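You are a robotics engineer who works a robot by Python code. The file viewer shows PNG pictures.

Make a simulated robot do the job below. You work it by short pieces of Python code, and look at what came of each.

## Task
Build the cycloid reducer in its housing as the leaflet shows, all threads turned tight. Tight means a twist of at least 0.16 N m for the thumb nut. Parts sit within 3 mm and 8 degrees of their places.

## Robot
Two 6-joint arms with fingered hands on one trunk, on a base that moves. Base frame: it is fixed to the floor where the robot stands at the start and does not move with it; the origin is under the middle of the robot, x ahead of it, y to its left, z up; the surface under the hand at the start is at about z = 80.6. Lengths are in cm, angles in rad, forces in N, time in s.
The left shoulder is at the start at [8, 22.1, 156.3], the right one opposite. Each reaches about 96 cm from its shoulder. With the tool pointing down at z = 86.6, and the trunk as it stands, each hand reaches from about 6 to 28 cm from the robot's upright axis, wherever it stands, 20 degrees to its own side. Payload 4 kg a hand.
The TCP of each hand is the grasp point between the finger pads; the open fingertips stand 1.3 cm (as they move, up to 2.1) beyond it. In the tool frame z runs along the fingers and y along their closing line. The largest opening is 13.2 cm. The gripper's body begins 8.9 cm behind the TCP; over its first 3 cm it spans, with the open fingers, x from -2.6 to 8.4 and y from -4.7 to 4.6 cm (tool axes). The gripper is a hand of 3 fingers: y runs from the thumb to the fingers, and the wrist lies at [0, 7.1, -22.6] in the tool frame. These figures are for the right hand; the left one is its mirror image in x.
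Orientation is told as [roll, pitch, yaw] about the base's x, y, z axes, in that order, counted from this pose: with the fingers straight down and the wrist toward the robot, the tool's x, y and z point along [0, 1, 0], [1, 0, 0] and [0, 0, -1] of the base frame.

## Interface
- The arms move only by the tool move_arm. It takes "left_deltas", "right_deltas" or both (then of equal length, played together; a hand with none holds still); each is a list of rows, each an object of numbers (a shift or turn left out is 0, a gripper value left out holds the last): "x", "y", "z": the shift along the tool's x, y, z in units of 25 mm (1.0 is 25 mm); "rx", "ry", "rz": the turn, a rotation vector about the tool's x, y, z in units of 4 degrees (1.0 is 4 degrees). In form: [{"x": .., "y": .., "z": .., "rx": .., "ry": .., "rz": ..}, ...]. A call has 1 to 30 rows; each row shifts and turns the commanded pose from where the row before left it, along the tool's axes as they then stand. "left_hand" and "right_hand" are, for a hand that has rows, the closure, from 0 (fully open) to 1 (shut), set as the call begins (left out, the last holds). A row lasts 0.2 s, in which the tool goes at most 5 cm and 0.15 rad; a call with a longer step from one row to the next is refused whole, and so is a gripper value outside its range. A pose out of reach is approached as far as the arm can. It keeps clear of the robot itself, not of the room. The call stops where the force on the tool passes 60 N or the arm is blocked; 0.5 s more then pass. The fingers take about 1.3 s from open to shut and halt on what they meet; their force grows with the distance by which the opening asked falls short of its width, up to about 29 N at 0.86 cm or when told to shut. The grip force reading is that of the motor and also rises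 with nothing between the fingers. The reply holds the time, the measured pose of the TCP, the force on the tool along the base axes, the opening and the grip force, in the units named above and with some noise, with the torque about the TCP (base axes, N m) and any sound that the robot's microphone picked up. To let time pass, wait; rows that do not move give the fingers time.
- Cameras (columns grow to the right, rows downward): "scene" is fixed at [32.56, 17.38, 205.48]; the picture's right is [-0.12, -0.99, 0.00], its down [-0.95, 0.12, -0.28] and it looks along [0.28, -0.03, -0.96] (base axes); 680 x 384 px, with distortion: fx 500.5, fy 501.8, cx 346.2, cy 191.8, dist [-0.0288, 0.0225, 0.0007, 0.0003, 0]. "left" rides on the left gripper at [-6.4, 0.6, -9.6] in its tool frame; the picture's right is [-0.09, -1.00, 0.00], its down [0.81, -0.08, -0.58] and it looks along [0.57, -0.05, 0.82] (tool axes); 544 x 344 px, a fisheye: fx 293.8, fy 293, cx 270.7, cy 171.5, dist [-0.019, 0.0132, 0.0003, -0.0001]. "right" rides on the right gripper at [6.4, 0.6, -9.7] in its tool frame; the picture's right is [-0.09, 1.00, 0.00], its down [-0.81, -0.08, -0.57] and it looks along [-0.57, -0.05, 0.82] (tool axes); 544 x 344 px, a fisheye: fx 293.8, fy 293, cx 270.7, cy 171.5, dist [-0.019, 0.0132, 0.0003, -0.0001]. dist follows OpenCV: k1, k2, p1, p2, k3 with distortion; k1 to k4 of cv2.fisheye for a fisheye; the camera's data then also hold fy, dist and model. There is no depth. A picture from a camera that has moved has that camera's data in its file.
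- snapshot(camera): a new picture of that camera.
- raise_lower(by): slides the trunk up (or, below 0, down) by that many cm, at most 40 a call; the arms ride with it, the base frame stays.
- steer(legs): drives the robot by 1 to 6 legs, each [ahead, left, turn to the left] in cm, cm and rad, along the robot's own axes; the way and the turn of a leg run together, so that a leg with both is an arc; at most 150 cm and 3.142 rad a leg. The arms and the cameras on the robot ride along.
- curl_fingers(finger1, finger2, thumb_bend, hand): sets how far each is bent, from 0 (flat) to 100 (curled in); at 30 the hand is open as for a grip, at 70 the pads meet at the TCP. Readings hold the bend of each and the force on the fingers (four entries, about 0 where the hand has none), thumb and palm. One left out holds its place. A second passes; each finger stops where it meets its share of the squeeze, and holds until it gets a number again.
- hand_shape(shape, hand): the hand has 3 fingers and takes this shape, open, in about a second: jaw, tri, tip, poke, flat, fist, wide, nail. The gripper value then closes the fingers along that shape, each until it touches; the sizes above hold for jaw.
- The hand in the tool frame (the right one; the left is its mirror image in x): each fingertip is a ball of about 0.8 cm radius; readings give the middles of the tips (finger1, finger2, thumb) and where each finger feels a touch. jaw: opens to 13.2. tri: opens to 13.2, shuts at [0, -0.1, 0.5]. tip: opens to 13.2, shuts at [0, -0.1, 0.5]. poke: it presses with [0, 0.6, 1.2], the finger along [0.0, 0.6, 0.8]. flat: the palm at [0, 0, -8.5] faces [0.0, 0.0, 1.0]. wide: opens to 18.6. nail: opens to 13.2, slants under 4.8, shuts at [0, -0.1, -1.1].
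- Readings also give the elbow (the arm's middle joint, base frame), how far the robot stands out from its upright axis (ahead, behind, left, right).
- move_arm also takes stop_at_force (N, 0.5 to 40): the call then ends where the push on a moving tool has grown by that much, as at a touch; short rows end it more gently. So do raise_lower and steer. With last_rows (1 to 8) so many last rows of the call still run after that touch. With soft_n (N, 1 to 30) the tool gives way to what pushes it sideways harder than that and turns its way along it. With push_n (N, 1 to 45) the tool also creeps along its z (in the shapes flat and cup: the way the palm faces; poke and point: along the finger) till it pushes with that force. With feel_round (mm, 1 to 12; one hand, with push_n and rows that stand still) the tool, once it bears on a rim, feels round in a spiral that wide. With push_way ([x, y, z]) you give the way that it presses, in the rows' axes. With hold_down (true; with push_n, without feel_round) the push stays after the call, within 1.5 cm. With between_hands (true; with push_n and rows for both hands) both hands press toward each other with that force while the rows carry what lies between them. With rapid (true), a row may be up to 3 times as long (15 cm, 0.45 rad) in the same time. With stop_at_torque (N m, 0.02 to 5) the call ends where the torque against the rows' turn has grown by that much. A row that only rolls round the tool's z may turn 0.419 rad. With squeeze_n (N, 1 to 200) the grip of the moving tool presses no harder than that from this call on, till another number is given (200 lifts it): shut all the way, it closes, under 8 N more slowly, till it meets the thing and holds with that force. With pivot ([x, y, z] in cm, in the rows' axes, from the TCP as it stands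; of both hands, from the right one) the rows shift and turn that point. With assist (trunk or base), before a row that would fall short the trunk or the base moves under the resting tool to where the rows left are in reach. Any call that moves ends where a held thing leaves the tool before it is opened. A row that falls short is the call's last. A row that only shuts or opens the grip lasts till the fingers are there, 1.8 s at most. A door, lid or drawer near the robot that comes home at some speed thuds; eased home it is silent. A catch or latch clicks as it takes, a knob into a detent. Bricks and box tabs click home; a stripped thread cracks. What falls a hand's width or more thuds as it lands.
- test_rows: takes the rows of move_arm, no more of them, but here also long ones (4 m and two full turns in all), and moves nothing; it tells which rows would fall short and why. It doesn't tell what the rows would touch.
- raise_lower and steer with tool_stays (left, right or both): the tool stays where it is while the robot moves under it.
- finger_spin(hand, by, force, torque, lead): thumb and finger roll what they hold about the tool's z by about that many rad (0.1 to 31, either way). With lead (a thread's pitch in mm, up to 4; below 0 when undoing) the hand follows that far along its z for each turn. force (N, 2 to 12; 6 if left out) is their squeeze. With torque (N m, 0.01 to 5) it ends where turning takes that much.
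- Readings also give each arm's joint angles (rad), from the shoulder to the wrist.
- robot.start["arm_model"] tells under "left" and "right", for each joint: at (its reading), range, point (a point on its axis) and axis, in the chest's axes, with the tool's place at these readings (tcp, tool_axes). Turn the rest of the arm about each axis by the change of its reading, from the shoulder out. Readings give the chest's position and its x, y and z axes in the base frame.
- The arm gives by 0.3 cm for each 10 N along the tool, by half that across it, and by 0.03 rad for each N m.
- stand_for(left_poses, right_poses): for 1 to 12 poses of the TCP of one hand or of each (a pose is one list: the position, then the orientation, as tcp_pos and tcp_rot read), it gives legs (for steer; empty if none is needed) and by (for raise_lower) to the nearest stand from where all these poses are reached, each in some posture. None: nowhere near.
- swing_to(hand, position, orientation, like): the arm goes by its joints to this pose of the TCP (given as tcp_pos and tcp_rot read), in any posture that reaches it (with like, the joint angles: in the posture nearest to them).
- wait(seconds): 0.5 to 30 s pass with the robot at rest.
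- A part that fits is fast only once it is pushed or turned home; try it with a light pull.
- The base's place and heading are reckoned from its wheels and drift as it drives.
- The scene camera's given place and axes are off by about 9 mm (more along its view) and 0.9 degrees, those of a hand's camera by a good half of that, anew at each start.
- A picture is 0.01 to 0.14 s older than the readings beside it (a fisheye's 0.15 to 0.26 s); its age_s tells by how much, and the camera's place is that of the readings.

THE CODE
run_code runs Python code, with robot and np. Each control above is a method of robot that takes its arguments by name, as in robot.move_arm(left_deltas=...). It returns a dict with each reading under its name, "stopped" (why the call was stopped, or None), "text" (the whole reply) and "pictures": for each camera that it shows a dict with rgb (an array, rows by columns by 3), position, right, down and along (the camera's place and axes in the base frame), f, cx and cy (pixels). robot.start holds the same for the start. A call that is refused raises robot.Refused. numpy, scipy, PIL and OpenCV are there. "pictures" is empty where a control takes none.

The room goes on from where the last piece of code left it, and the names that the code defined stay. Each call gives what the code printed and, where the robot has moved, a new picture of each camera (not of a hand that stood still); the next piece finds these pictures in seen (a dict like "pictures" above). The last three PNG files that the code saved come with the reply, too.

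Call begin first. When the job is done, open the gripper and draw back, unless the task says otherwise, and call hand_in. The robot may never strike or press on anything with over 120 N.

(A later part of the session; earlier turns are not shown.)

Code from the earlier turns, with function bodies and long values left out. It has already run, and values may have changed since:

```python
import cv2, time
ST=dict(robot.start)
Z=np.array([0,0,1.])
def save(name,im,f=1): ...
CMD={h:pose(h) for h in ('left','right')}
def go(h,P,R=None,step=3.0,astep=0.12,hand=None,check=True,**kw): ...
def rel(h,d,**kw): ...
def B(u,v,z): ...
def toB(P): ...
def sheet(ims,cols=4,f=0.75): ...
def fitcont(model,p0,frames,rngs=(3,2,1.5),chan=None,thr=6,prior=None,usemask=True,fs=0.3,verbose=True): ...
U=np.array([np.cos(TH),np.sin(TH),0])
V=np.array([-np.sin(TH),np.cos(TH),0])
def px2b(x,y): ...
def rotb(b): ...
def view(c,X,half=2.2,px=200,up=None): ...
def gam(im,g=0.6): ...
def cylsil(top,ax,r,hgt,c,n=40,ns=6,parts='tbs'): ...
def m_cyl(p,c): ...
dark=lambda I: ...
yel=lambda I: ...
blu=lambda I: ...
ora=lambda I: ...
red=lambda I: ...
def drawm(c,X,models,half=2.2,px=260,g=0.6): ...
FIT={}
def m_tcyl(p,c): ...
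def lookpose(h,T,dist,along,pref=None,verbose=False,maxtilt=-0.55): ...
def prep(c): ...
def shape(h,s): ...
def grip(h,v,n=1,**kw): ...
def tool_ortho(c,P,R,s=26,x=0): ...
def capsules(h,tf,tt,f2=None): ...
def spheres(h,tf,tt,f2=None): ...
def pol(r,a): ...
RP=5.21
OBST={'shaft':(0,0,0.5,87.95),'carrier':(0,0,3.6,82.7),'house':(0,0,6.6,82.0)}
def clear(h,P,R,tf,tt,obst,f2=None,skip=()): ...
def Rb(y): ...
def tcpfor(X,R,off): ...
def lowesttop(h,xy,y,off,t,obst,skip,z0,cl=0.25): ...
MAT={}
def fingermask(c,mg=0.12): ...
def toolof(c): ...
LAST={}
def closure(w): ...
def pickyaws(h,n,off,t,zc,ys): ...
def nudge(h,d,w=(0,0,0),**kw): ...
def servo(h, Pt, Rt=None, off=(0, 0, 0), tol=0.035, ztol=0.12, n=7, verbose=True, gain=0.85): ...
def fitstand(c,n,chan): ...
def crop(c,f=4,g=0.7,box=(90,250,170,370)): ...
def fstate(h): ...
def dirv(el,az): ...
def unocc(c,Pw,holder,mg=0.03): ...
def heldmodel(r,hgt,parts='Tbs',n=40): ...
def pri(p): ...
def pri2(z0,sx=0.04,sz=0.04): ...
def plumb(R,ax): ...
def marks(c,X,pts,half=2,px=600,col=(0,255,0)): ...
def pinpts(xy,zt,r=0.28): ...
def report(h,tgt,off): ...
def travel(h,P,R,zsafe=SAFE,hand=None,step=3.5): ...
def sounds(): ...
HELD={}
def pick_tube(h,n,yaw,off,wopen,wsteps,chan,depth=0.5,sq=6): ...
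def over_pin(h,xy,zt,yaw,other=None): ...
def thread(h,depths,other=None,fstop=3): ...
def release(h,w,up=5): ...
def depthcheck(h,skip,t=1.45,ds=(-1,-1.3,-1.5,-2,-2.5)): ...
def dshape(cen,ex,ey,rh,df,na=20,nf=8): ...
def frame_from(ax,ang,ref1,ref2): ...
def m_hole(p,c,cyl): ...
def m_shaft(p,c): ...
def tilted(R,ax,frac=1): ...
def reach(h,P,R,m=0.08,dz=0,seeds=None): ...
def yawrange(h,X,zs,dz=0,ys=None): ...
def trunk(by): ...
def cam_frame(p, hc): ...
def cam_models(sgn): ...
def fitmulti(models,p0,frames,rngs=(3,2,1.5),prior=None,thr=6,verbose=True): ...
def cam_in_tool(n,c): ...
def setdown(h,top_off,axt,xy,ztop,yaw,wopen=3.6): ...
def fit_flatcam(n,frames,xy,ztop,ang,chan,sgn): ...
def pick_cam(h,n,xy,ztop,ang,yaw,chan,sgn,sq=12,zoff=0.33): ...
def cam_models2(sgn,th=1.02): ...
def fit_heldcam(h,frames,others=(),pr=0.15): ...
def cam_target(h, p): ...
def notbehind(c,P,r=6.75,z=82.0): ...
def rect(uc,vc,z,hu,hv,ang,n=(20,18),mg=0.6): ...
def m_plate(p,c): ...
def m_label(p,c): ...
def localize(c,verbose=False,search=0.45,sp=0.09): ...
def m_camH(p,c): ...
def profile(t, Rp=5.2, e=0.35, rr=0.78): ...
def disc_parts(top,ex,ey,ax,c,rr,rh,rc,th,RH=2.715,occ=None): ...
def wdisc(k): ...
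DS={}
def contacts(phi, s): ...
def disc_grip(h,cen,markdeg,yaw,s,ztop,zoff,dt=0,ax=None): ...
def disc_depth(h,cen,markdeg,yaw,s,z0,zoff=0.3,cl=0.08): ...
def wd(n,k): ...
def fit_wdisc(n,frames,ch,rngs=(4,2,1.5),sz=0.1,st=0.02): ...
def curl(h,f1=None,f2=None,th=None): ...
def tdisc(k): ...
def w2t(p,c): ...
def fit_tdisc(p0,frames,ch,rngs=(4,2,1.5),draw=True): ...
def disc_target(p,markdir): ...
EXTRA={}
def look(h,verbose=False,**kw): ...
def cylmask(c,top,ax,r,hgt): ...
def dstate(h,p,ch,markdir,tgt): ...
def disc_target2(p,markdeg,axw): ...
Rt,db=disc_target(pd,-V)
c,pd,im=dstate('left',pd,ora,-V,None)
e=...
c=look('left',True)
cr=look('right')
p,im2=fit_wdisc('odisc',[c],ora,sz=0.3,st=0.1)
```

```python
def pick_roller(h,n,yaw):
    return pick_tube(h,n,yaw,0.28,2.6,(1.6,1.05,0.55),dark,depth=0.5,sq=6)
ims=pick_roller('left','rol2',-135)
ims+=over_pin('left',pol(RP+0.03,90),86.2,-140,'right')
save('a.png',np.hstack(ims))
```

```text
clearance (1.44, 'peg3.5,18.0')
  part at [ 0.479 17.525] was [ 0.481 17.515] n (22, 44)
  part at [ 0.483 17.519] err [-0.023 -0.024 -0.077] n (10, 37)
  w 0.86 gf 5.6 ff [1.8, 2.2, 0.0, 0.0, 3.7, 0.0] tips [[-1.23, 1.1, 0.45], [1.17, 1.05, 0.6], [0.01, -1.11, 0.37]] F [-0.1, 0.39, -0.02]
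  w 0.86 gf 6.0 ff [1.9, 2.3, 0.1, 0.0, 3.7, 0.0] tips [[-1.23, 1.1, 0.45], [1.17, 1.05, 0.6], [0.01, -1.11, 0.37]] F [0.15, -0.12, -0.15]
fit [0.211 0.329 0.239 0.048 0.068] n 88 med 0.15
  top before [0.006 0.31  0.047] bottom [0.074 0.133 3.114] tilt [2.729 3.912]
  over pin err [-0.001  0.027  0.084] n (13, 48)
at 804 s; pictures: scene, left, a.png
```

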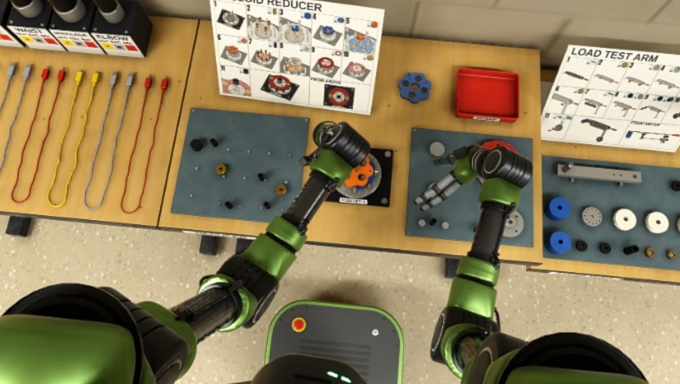

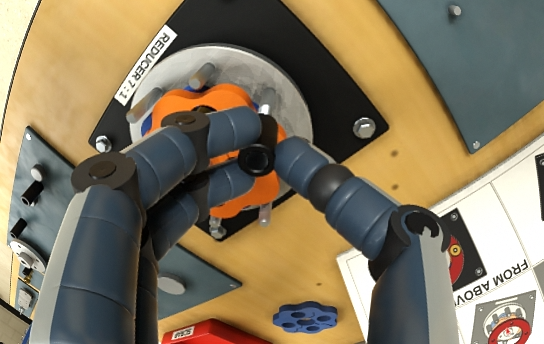

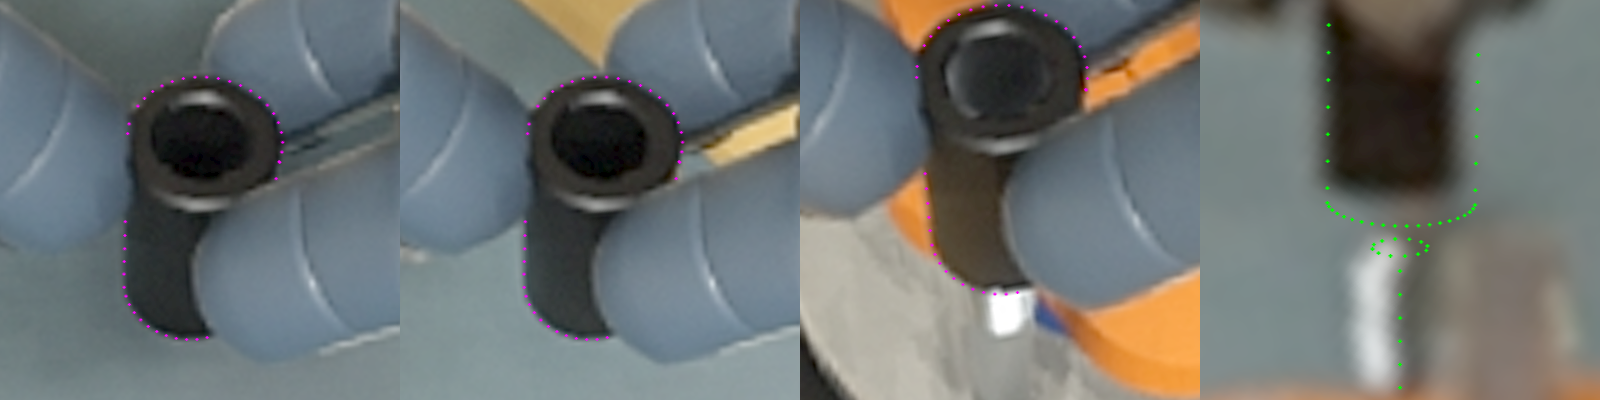

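```python
def heldmodel2(hgt,n=40):
    def m(p,c): return heldmodel(p[5],hgt,n=n)(p[:5],c)
    return m
def fit_tube(h,frames,r0,hgt,z0,chan,p0=None,sx=0.004,stx=0.015):
    m=heldmodel2(hgt); p0=np.array([0,0.33,z0,0,0.04,r0]) if p0 is None else p0
    pr=lambda p:np.array([(p[0]-0.4*p[3])/sx,(p[2]-z0)/0.05,p[3]/stx,p[4]/0.3,(p[5]-r0)/0.02])*0.3
    return fitcont(m,p0,frames,rngs=(2.5,1.5,1.5),chan=chan,prior=pr,usemask=False,thr=6),m
Hd=HELD['left']; c=LAST['left']; cr=LAST['right']; cr['holder']=c
for fr in (Hd['frames'],Hd['frames']+[c],Hd['frames']+[c,cr]):
    ph,m=fit_tube('left',fr,0.738,2.81,Hd['top0'][2],dark); print('  bottom',ph[:3]-2.9*np.array([ph[3],ph[4],-1]))
ph,m=fit_tube('left',Hd['frames'],0.738,2.81,Hd['top0'][2],dark)
M=m(ph,cr)
save('a.png',np.hstack([drawm(k,k['TP']+k['TR']@np.array([0,0.3,1.4]),[m(ph,k)],2.0,400) for k in Hd['frames']+[c]]+[marks(cr,Hd['X']+Z*0.5,np.vstack([pinpts(pol(RP,90),86.2,0.38),M[0][M[3]]]),2,400)]))
```

```text
fit [ 0.012  0.331 -0.056  0.029  0.068  0.715] n 95 med 0.17
  bottom [-0.071  0.133  2.844]
fit [ 0.012  0.332 -0.066  0.03   0.069  0.713] n 135 med 0.2
  bottom [-0.075  0.132  2.834]
fit [ 0.055  0.333 -0.005  0.036  0.07   0.715] n 166 med 0.17
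  bottom [-0.049  0.13   2.895]
fit [ 0.012  0.331 -0.056  0.029  0.068  0.715] n 95 med 0.17
at 804 s; pictures: a.png
```

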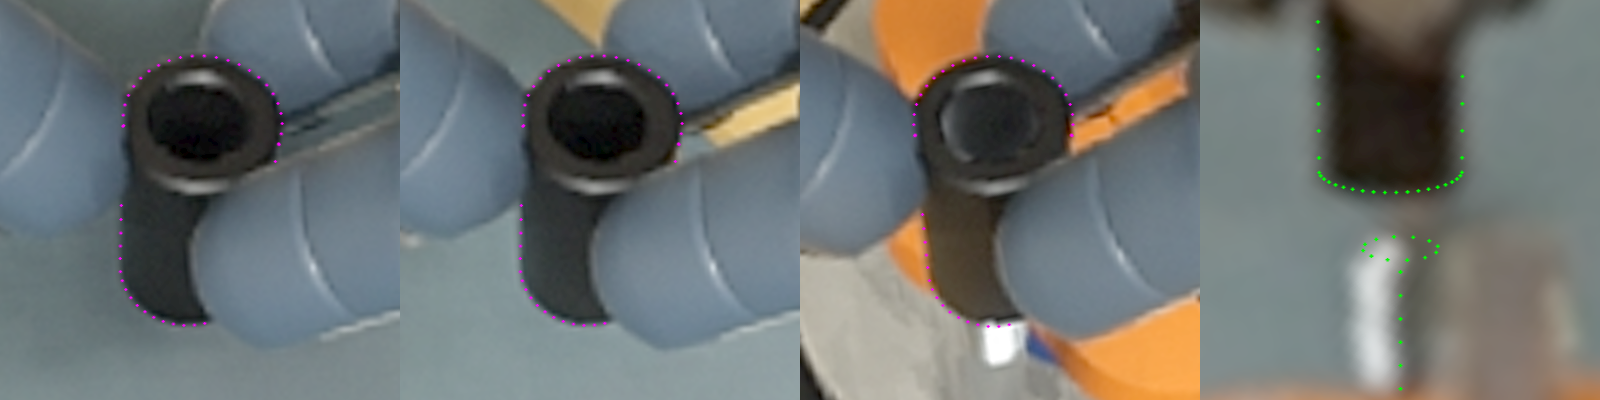

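```python
def settube(h,ph,m,hg):
    Hd=HELD[h]; Hd['p']=ph; Hd['m']=m; Hd['hg']=hg; Hd['bot']=ph[:3]-hg*np.array([ph[3],ph[4],-1]); print('  bottom',Hd['bot'],'tilt',np.degrees(ph[3:5]))
def pick_tube(h,n,yaw,off,wopen,wsteps,chan,depth=0.5,sq=6):
    p=FIT[n]; R=Rb(yaw); X=B(p[0],p[1],p[2]-depth); o=np.array([0,off,0.47])
    print('  clearance',clear(h,tcpfor(X,R,o),R,wopen/2+0.8,wopen/2+0.8,MAT,skip=(n,'mat')))
    travel(h,tcpfor(X+Z*3.5,R,o),R,hand=closure(wopen))
    c=look(h); q=fitstand(c,n,chan); print('  part at',q,'was',p[:2],'n',c['nloc'])
    assert np.linalg.norm(q-p[:2])<0.15
    servo(h,X+Z*1.8,R,o,tol=0.1,ztol=0.3,n=3,verbose=False)
    rel(h,[0,0,-1.8],step=0.6)
    c,e=servo(h,X,R,o,tol=0.045,verbose=False); q=fitstand(c,n,chan); print('  part at',q,'err',e,'n',c['nloc'])
    X=B(q[0],q[1],X[2])
    if np.linalg.norm((X-c['TP']-c['TR']@o)[:2])>0.06: c,e=servo(h,X,R,o,tol=0.045,verbose=False); print('  again',e)
    qq=fitcont(lambda k,c:m_cyl([k[0],k[1],p[2],k[2],k[3]],c),[q[0],q[1],p[3],p[4]],[c],chan=chan)
    top=c['TR'].T@(B(qq[0],qq[1],p[2])-c['TP'])
    for w in wsteps: grip(h,closure(w),n=2,squeeze_n=sq)
    cg=look(h); fstate(h)
    rel(h,[0,0,2.4],step=0.6); c1=look(h); fstate(h)
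    assert ST[h+'_finger forces'][4]>0.8
    ph,m=fit_tube(h,[cg,c1],qq[2],qq[3],top[2],chan)
    HELD[h]=dict(n=n,top0=top,chan=chan,frames=[cg,c1],rh=qq[2:]); print('  top before',top); settube(h,ph,m,qq[3]+0.1); MAT.pop(n,None)
    return [drawm(k,k['TP']+k['TR']@np.array([0,off,1.3]),[m(ph,k)],2.0,400) for k in (cg,c1)]
def over_pin(h,xy,zt,yaw,other=None,hover=0.5,rp=0.37):
    Hd=HELD[h]; ph=Hd['p']; bot=Hd['bot']; Rt=plumb(Rb(yaw),np.array([ph[3]*0.6,ph[4],-1])); X=B(*xy,zt)
    if np.linalg.norm((CMD[h][0]-X)[:2])>2: travel(h,tcpfor(X+Z*(hover+1),Rt,bot),Rt,zsafe=92.5,step=2.5)
    c,e=servo(h,X+Z*hover,Rt,bot,tol=0.04,ztol=0.15,verbose=False,gain=0.7); print('  over pin err',e,'n',c['nloc'])
    Hd['Rt']=Rt; Hd['X']=X
    out=[drawm(c,X+Z*1.7,[Hd['m'](ph,c)],2.0,400)]
    if other:
        cr=look(other); cr['holder']=c; M=Hd['m'](ph,cr)
        out.append(marks(cr,X+Z*0.5,np.vstack([pinpts(xy,zt,rp),M[0][M[3]]]),2,400))
    return out
def thread(h,depths,other=None,fstop=3):
    Hd=HELD[h]; X=Hd['X']; bot=Hd['bot']; c=LAST[h]; e=X-(c['TP']+c['TR']@bot); ims=[]; p0=Hd['p']; Hd['ok']=False
    for d in depths:
        lat=np.r_[e[:2],0]*0.6 if np.linalg.norm(e[:2])>0.035 else np.zeros(3)
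        r=rel(h,lat+[0,0,e[2]-d],step=0.1,stop_at_force=fstop); sounds()
        c,e=report(h,X,bot)
        ph=fitcont(Hd['m'],p0,[c],rngs=(2.5,1.5),chan=Hd['chan'],prior=lambda p:np.array([(p[0]-p0[0])/0.02,(p[3]-p0[3])/0.1,(p[4]-p0[4])/0.3,(p[5]-p0[5])/0.01]),usemask=False,verbose=False)
        print('  shift in hand',ph-p0)
        im=[drawm(c,c['TP']+c['TR']@np.array([0,0.3,1.3]),[Hd['m'](p0,c)],2.0,400)]
        if other: im.append(gam(view(look(other),X-Z*0.5,2.5,400)[0]))
        ims.append(np.vstack(im))
        if r['stopped'] or ph[2]-p0[2]<-0.15: print('  BLOCKED?'); return ims
    Hd['ok']=True
    return ims
ph,m=fit_tube('left',Hd['frames']+[c,cr],0.72,2.81,Hd['top0'][2],dark); settube('left',ph,m,2.9)
ims=over_pin('left',pol(RP+0.03,90),86.2,-140,'right')
im2=thread('left',(0.4,1.0,1.7,2.6),'right')
save('a.png',np.hstack([np.vstack(ims)]+im2))
```

```text
fit [ 0.049  0.329 -0.008  0.033  0.067  0.719] n 169 med 0.18
  bottom [-0.046  0.134  2.892] tilt [1.867 3.843]
  over pin err [-0.031 -0.011 -0.054] n (14, 47)
  err uvz [-0.041 -0.102  0.301] F [0.24, 0.06, -0.09] ff [1.9, 2.9, 0.0, 0.0, 3.8, 0.1] w 0.87
  shift in hand [ 0.    -0.009 -0.002 -0.025 -0.016 -0.001]
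  err uvz [-0.047 -0.056  1.172] F [-0.14, -0.17, -0.04] ff [1.6, 2.3, 0.0, 0.0, 2.7, 0.0] w 0.7
  shift in hand [-0.    -0.052  0.081 -0.041 -0.046  0.011]
  err uvz [-0.027 -0.052  1.62 ] F [-0.09, -0.27, 0.57] ff [0.4, 0.3, 0.0, 0.1, 0.4, 0.1] w 0.62
  shift in hand [ 0.     0.044 -0.144 -0.028 -0.014 -0.001]
  err uvz [0.116 0.037 2.598] F [0.04, -0.19, 0.0] ff [0.1, 0.0, 0.0, 0.1, 0.0, 0.1] w 0.53
  shift in hand [ 0.    -0.091 -0.18   0.022 -0.045 -0.001]
  BLOCKED?
at 818 s; pictures: scene, left, a.png
```

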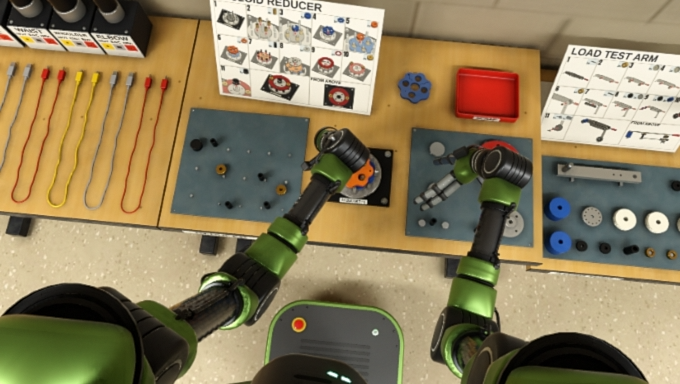

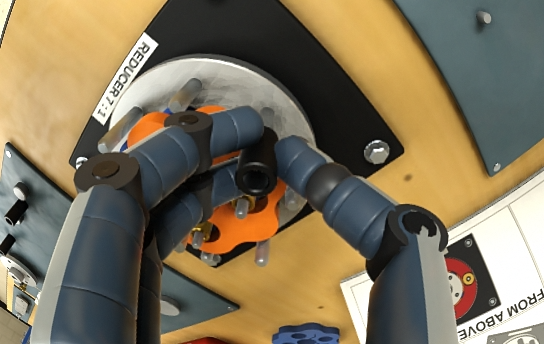

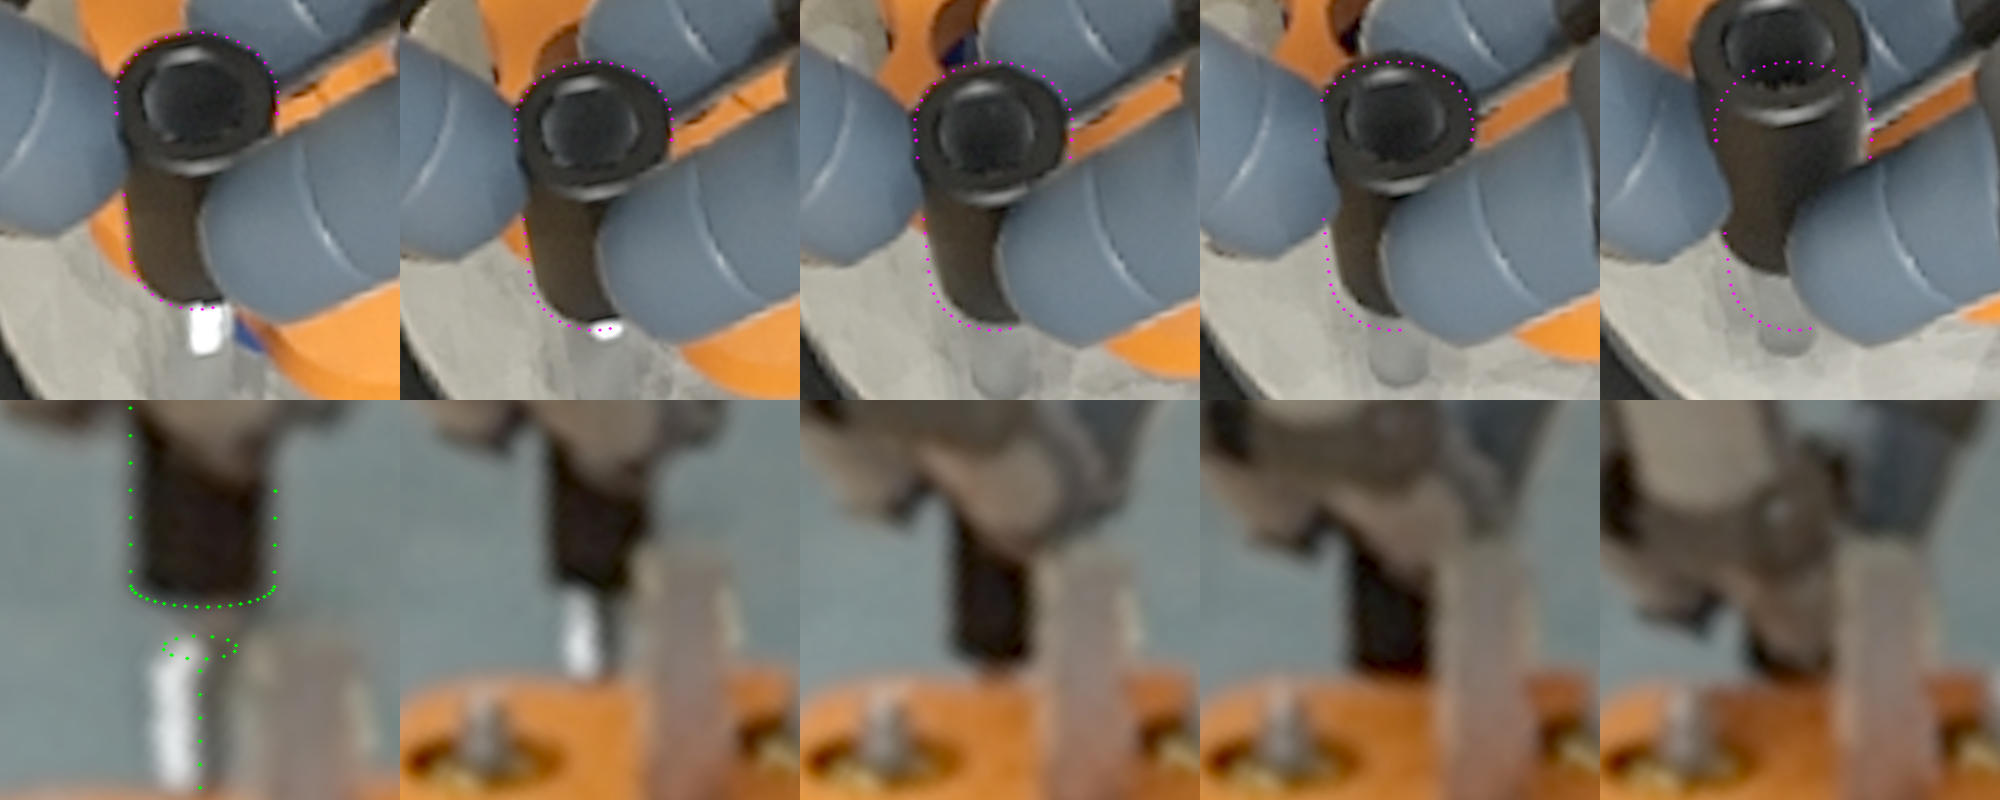

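```python
def roller_z(c,xy,z0):
    m=lambda p,c:(lambda r:r[:3]+(r[3]&unocc(c,r[0],c),))(cylsil(B(xy[0]+p[0],xy[1]+p[1],p[2]),Z,0.725,2.82,c,parts='Tbs'))
    p=fitcont(m,[0,0,z0],[c],rngs=(4,2.5,1.5),chan=dark,usemask=False,prior=lambda p:p[:2]/0.05); return p,drawm(c,B(*xy,z0-1.5),[m(p,c)],2.5,400)
c=look('left'); p,im=roller_z(c,pol(RP,90),87.8); ims=[im]; print(toB(c['TP']))
for k in range(3):
    rel('left',V*0.09); c=look('left'); fstate('left'); print(toB(c['TP'])); ims.append(gam(view(c,B(*pol(RP,90),86.3),2.5,400)[0]))
    if ST['left_finger forces'][0]+ST['left_finger forces'][1]>3: break
save('a.png',np.hstack(ims))
```

```text
fit [ 0.014 -0.004 87.652] n 52 med 0.52
[ 0.118  5.434 86.482]
  w 0.55 gf 0.6 ff [0.0, 0.7, 0.1, 0.0, 0.0, 0.0] tips [[-1.18, 1.05, 0.45], [1.18, 1.01, 0.49], [0.01, -1.07, 0.41]] F [0.13, -0.64, 0.23]
[ 0.185  5.552 86.44 ]
  w 0.54 gf 0.6 ff [0.0, 0.8, 0.0, 0.0, 0.0, 0.0] tips [[-1.18, 1.05, 0.45], [1.18, 1.01, 0.49], [0.01, -1.07, 0.41]] F [-0.12, -1.06, -0.45]
[ 0.173  5.567 86.465]
  w 0.55 gf 0.7 ff [0.0, 2.4, 0.0, 0.0, 0.0, 0.0] tips [[-1.18, 1.05, 0.45], [1.19, 1.02, 0.59], [0.01, -1.07, 0.41]] F [-0.01, -2.12, 0.54]
[ 0.174  5.65  86.437]
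at 822 s; pictures: scene, a.png
```

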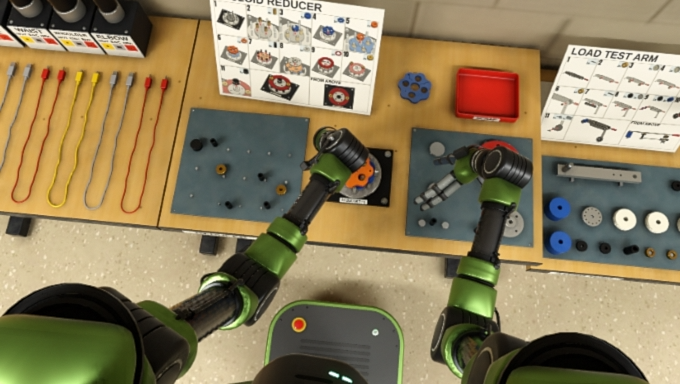

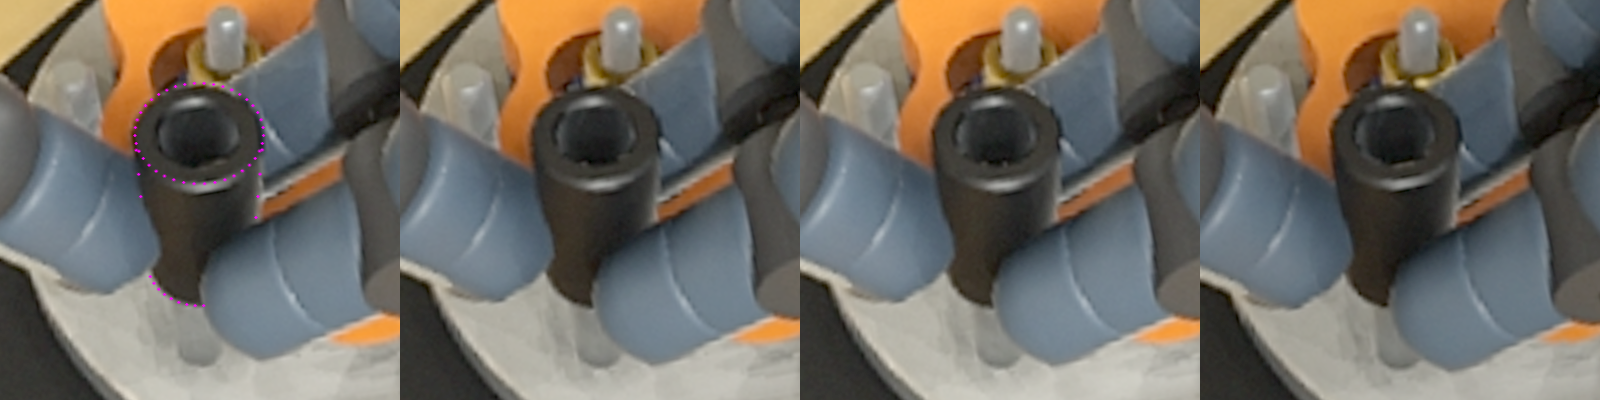

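```python
grip('left',closure(1.5),n=2); c=look('left'); p,im=roller_z(c,pol(RP,90),87.7); ims=[im]
o=np.array([0,0.3,0.47]); Xr=B(*pol(RP+0.03,90),p[2]+0.05-0.55)
c,e=servo('left',Xr,Rb(-140),o,tol=0.05,ztol=0.1,n=5)
grip('left',closure(0.8),n=2,squeeze_n=9); grip('left',closure(0.1),n=2,squeeze_n=9); c=look('left'); fstate('left')
for k in range(3):
    r=rel('left',[0,0,-0.4],step=0.08,stop_at_force=4); c=look('left'); fstate('left'); print(toB(c['TP']))
    p,im=roller_z(c,pol(RP,90),c['TP'][2]+0.05); ims.append(im)
    if r['stopped']: break
save('a.png',np.hstack(ims))
```

```text
fit [ 0.056  0.004 87.607] n 25 med 0.58
  servo 0 err uvz [ 0.096 -0.261  1.155] w [ 0.054 -0.044  0.005] n (8, 38)
  servo 1 err uvz [-0.069  0.049 -0.006] w [ 0.021 -0.014 -0.004] n (13, 44)
  servo 2 err uvz [-0.02  -0.06  -0.031] w [ 0.001 -0.005 -0.001] n (10, 47)
  servo 3 err uvz [ 0.072 -0.027 -0.089] w [ 0.    -0.007 -0.001] n (10, 44)
  servo 4 err uvz [-0.036  0.047 -0.022] w [-0.    -0.007 -0.001] n (12, 44)
  w 0.0 gf 8.9 ff [0.0, 0.0, 0.0, 0.1, 0.1, 0.0] tips [[-1.21, 0.32, 0.4], [1.16, 0.43, 0.52], [0.05, -0.46, 0.27]] F [0.02, 0.2, -0.18]
  w 0.0 gf 5.0 ff [0.0, 0.1, 0.1, 0.0, 0.0, 0.0] tips [[-1.21, 0.32, 0.4], [1.16, 0.43, 0.52], [0.05, -0.46, 0.27]] F [0.52, -0.02, 0.52]
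[ 0.191  5.505 87.246]
fit [ 0.    -0.    87.075] n 3 med 0.0
  [mv] left stopped: stopped in row 6 (left hand): the force on the tool changed by as much as was asked; the commanded pose now lies on the row's line, as far along as the tool got off by [ 0.147 -0.035  0.429] 0.003
  w 0.0 gf 5.5 ff [0.0, 0.1, 0.0, 0.0, 6.4, 0.0] tips [[-1.21, 0.32, 0.4], [1.23, 0.24, 0.36], [0.05, -0.46, 0.27]] F [1.66, 1.35, 1.82]
[ 0.227  5.505 87.114]
fit [-0.001 -0.001 87.126] n 4 med 0.04
at 838 s; pictures: scene, left, a.png
```

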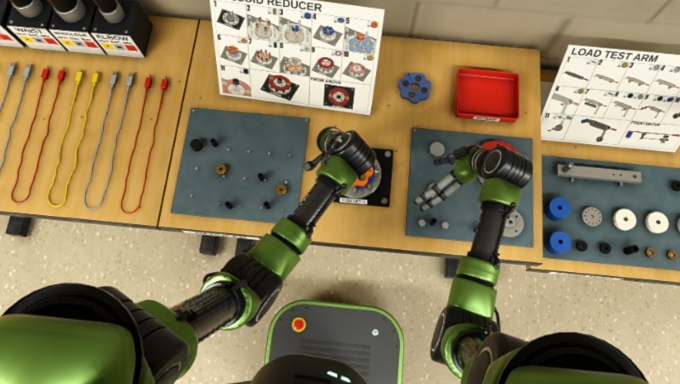

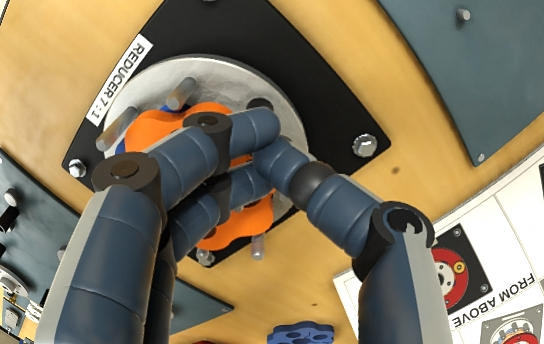

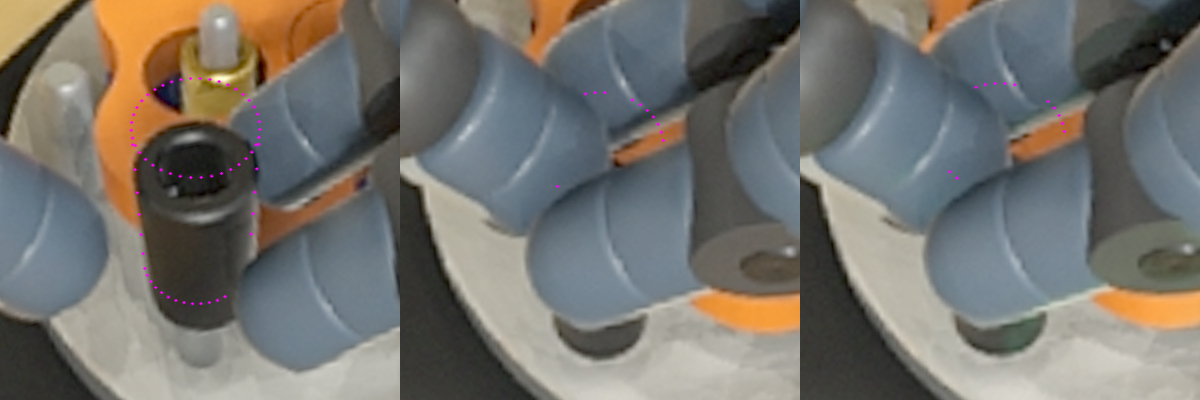

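```python
rel('left',[0,0,2],step=0.5); grip('left',closure(2.6),n=2); rel('left',[0,0,2.5],step=1)
c=look('left',True); p,im=roller_z(c,pol(RP,90),84.95)
pz,im2=fit_wdisc('odisc',[c],ora,sz=0.3,st=0.1)
save('a.png',np.hstack([cv2.resize(im,(600,600)),im2[0]]))
```

```text
loc n (17, 54) d [-0.016 -0.005  0.015] w(mrad) [0.7 0.1 0.6] sd [0.021 0.019 0.015] med 0.34
fit [-0.013  0.049 85.139] n 66 med 0.26
fit [ 0.019  0.355 84.811 -1.571 -0.    -0.001] sd [0.005 0.007 0.016 0.002 0.004 0.004] n 95 med 0.13
  mark dir -89.98648623788033
at 844 s; pictures: scene, left, a.png
```

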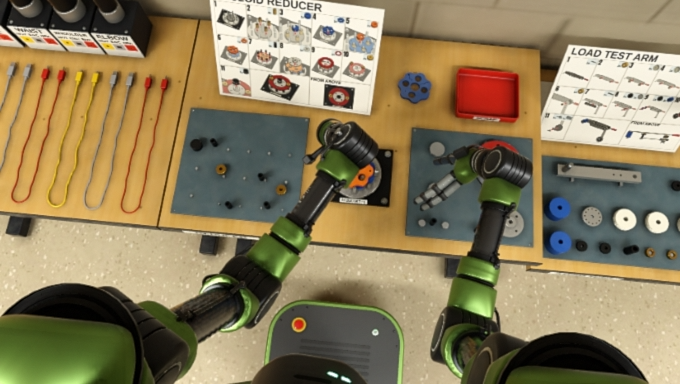

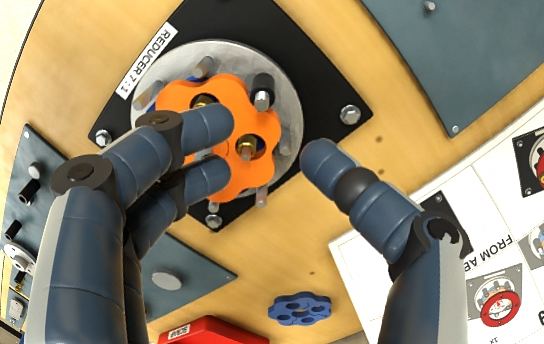

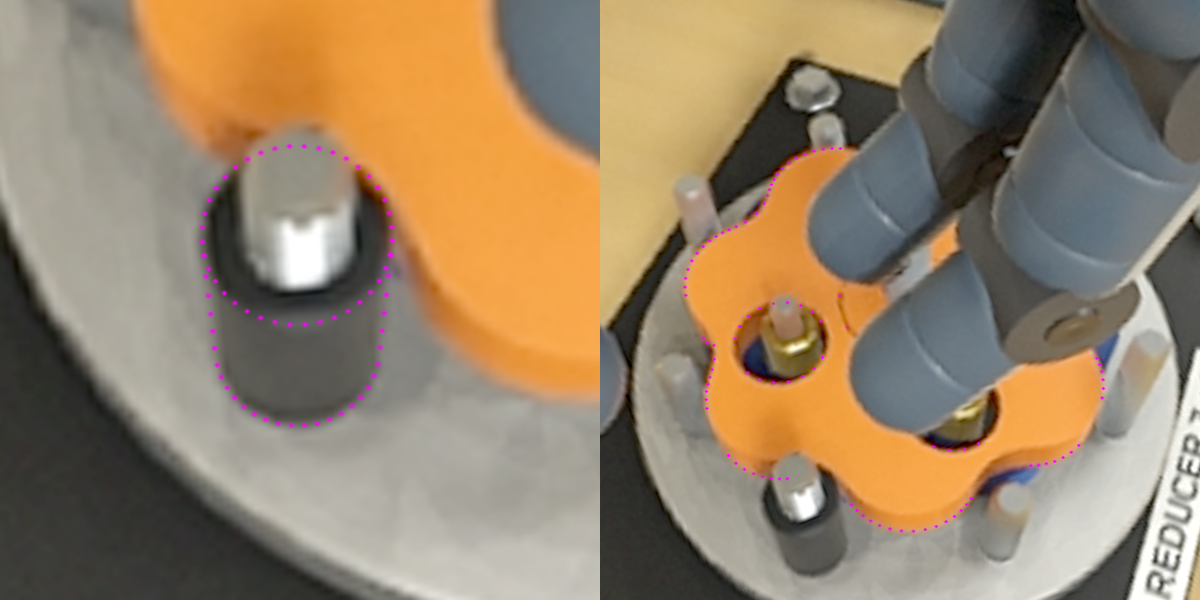

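```python
OBST['r90']=(*pol(RP,90),0.75,85.05)
def pick_roller(h,n,yaw):
    return pick_tube(h,n,yaw,0.28,2.6,(1.6,1.0,0.1),dark,depth=0.5,sq=7)
PTOP={a:(84.7 if a%90 else (85.7 if a%180==0 else 86.2)) for a in range(0,360,45)}
def roller_over(h,a,yaw,other):
    zt=PTOP[a]; ims=over_pin(h,pol(RP+0.045,a),zt,yaw,other,hover=0.45 if zt>85 else 0.6); HELD[h]['a']=a
    return ims
ims=pick_roller('left','rol4',-150)
ims+=roller_over('left',180,-160,'right')
save('a.png',np.hstack(ims))
```

```text
clearance (1.62, 'peg-11.5,18.0')
  part at [-10.944  21.979] was [-10.915  21.992] n (8, 0)
  part at [-10.885  22.042] err [-0.024  0.037 -0.032] n (6, 0)
  again [-0.019 -0.06   0.02 ]
fit [-10.894  22.03    0.736   2.857] n 52 med 0.19
  w 1.24 gf 7.0 ff [2.0, 1.4, 0.0, 0.1, 3.2, 0.1] tips [[-1.18, 1.18, 0.37], [1.22, 1.12, 0.39], [0.01, -1.19, 0.27]] F [-0.05, -0.06, 0.15]
  w 1.24 gf 7.1 ff [1.8, 1.4, 0.1, 0.1, 3.0, 0.0] tips [[-1.18, 1.18, 0.37], [1.22, 1.12, 0.39], [0.01, -1.19, 0.27]] F [0.42, -0.19, -0.1]
fit [-0.009  0.324 -0.038 -0.023  0.059  0.738] n 100 med 0.2
  top before [ 0.058  0.331 -0.05 ]
  bottom [0.06  0.151 2.919] tilt [-1.336  3.363]
  over pin err [ 0.015 -0.015  0.079] n (12, 55)
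at 876 s; pictures: scene, left, a.png
```

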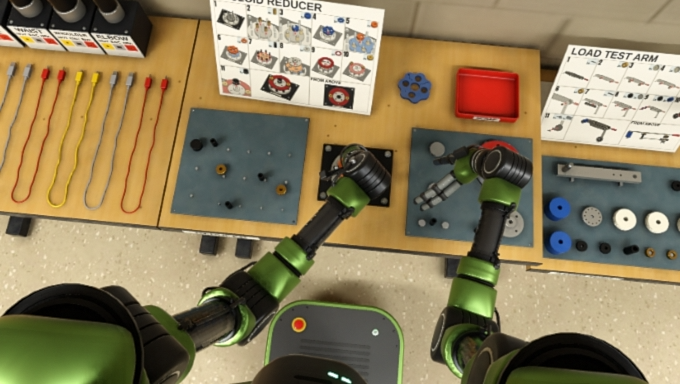

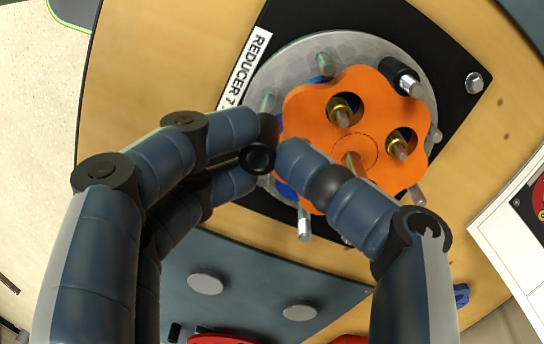

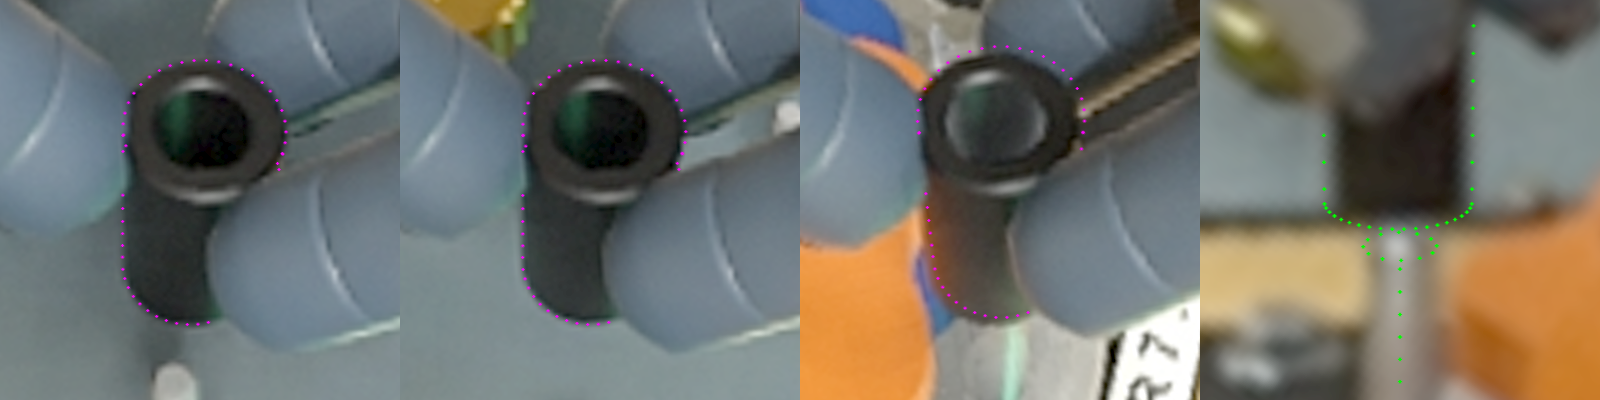

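```python
def roller_thread(h,other):
    a=HELD[h]['a']; zt=PTOP[a]
    ds=[0.35,zt-84.5,zt-83.5] if zt>85 else [0.1,0.5,zt-83.5]
    return thread(h,ds,other,fstop=4)
ims=roller_thread('left','right'); save('a.png',np.hstack(ims))
```

```text
err uvz [ 0.073 -0.023  0.256] F [0.75, -0.34, 0.4] ff [2.3, 2.6, 0.0, 0.1, 4.4, 0.1] w 0.87
  shift in hand [ 0.    -0.076  0.079 -0.02   0.008 -0.001]
  err uvz [ 0.015 -0.028  1.252] F [0.76, -0.56, 0.15] ff [2.9, 3.4, 0.0, 0.0, 5.4, 0.1] w 0.86
  shift in hand [ 0.    -0.031  0.026 -0.012  0.003 -0.035]
  err uvz [-0.108 -0.012  2.137] F [-1.57, -1.15, 0.8] ff [4.0, 4.6, 0.0, 0.0, 4.4, 0.0] w 0.79
  shift in hand [ 0.001  0.007  0.043 -0.015 -0.026 -0.003]
at 885 s; pictures: scene, left, a.png
```

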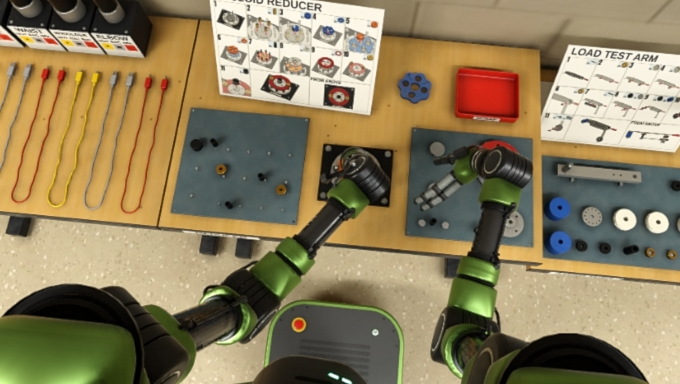

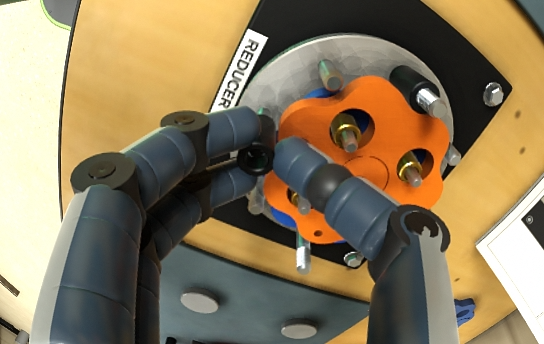

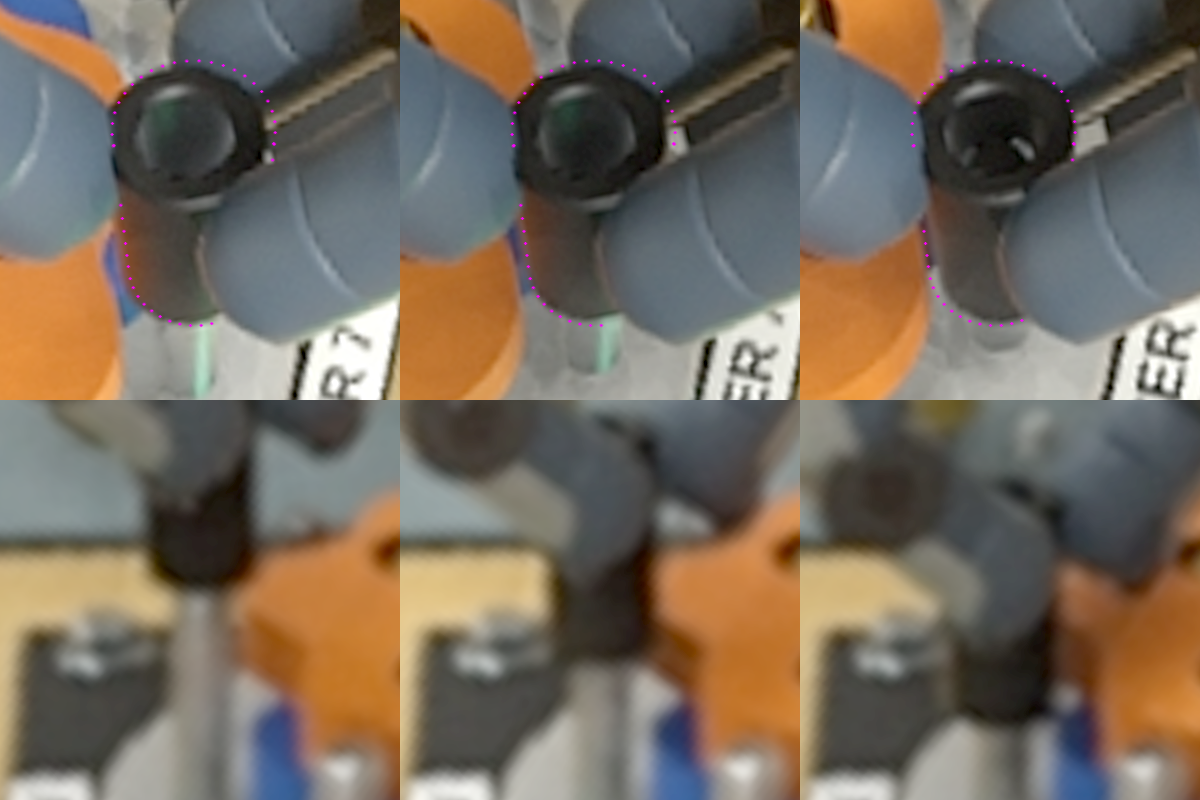

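```python
def roller_release(h):
    a=HELD[h]['a']; grip(h,closure(1.7),n=2); sounds(); robot.wait(seconds=0.7); c=look(h); fstate(h)
    rel(h,[0,0,4.5],step=0.6); c2=look(h); p,im=roller_z(c2,pol(RP,a),85.05); OBST[f'r{a}']=(*pol(RP,a),0.75,85.05)
    return [gam(view(c,B(*pol(RP,a),83.55),2.5,400)[0]),im]
ims=roller_release('left')
ims+=pick_roller('left','rol3',-125)
ims+=roller_over('left',135,-165,'right')
save('a.png',sheet(ims,3,1))
```

```text
w 1.82 gf 0.0 ff [0.0, 0.0, 0.0, 0.0, 0.1, 0.0] tips [[-1.2, 1.63, 0.5], [1.21, 1.77, 0.49], [0.0, -1.76, 0.4]] F [-0.2, -0.17, -0.05]
fit [ 0.014  0.099 85.131] n 70 med 0.26
  clearance (1.01, 'peg-4.0,23.55')
  part at [-3.513 24.574] was [-3.514 24.564] n (19, 27)
  part at [-3.51 24.58] err [-0.018 -0.037 -0.008] n (7, 19)
fit [-3.507 24.576  0.742  2.82 ] n 51 med 0.14
  w 1.08 gf 7.5 ff [2.1, 2.0, 0.1, 0.1, 4.1, 0.0] tips [[-1.22, 1.09, 0.38], [1.26, 1.04, 0.37], [-0.01, -1.18, 0.23]] F [0.0, 0.13, -0.51]
  w 1.07 gf 7.0 ff [2.0, 2.1, 0.0, 0.0, 3.9, 0.1] tips [[-1.22, 1.09, 0.38], [1.26, 1.04, 0.37], [-0.01, -1.18, 0.23]] F [-0.09, -0.21, -0.14]
fit [ 0.009  0.319 -0.044  0.022  0.091  0.729] n 93 med 0.14
  top before [ 0.016  0.305 -0.022]
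  bottom [-0.055  0.054  2.876] tilt [1.263 5.197]
  over pin err [-0.023 -0.031  0.091] n (10, 47)
at 913 s; pictures: scene, left, a.png
```

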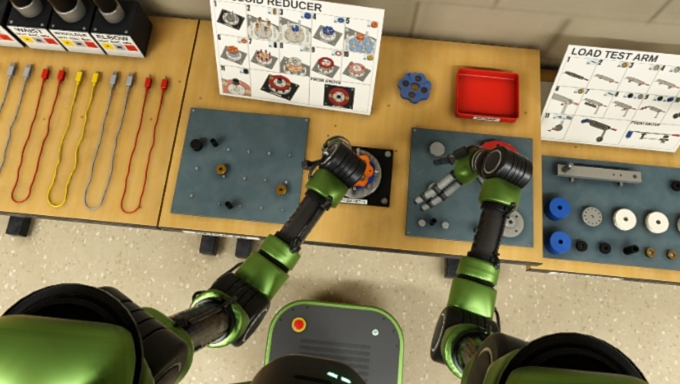

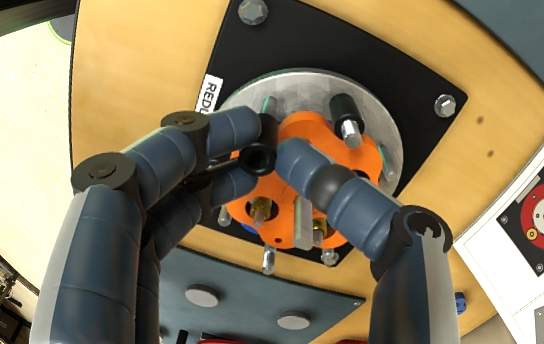

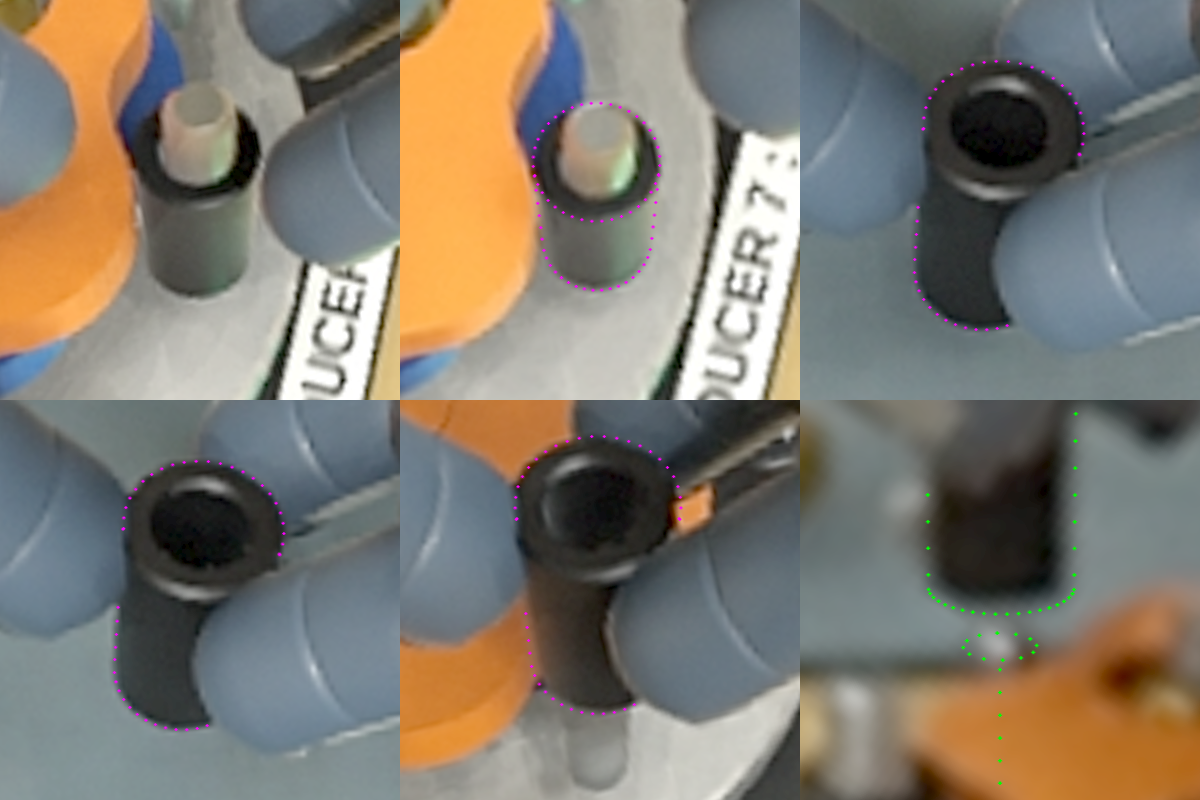

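```python
ims=roller_thread('left','right'); save('a.png',np.hstack(ims))
```

```text
err uvz [-0.083 -0.134  0.07 ] F [0.05, -0.02, 0.1] ff [1.7, 2.4, 0.1, 0.0, 3.0, 0.0] w 0.87
  shift in hand [-0.001 -0.006  0.109 -0.047 -0.005  0.002]
  err uvz [-0.029  0.021  0.577] F [0.05, 0.29, -0.05] ff [1.9, 2.2, 0.1, 0.0, 3.1, 0.1] w 0.86
  shift in hand [-0.    -0.     0.101 -0.02   0.009  0.001]
  err uvz [-0.094 -0.029  1.132] F [-0.28, -0.07, 0.49] ff [2.5, 2.8, 0.1, 0.0, 3.5, 0.0] w 0.57
  shift in hand [ 0.    -0.036  0.115 -0.025 -0.049 -0.001]
at 921 s; pictures: scene, left, a.png
```

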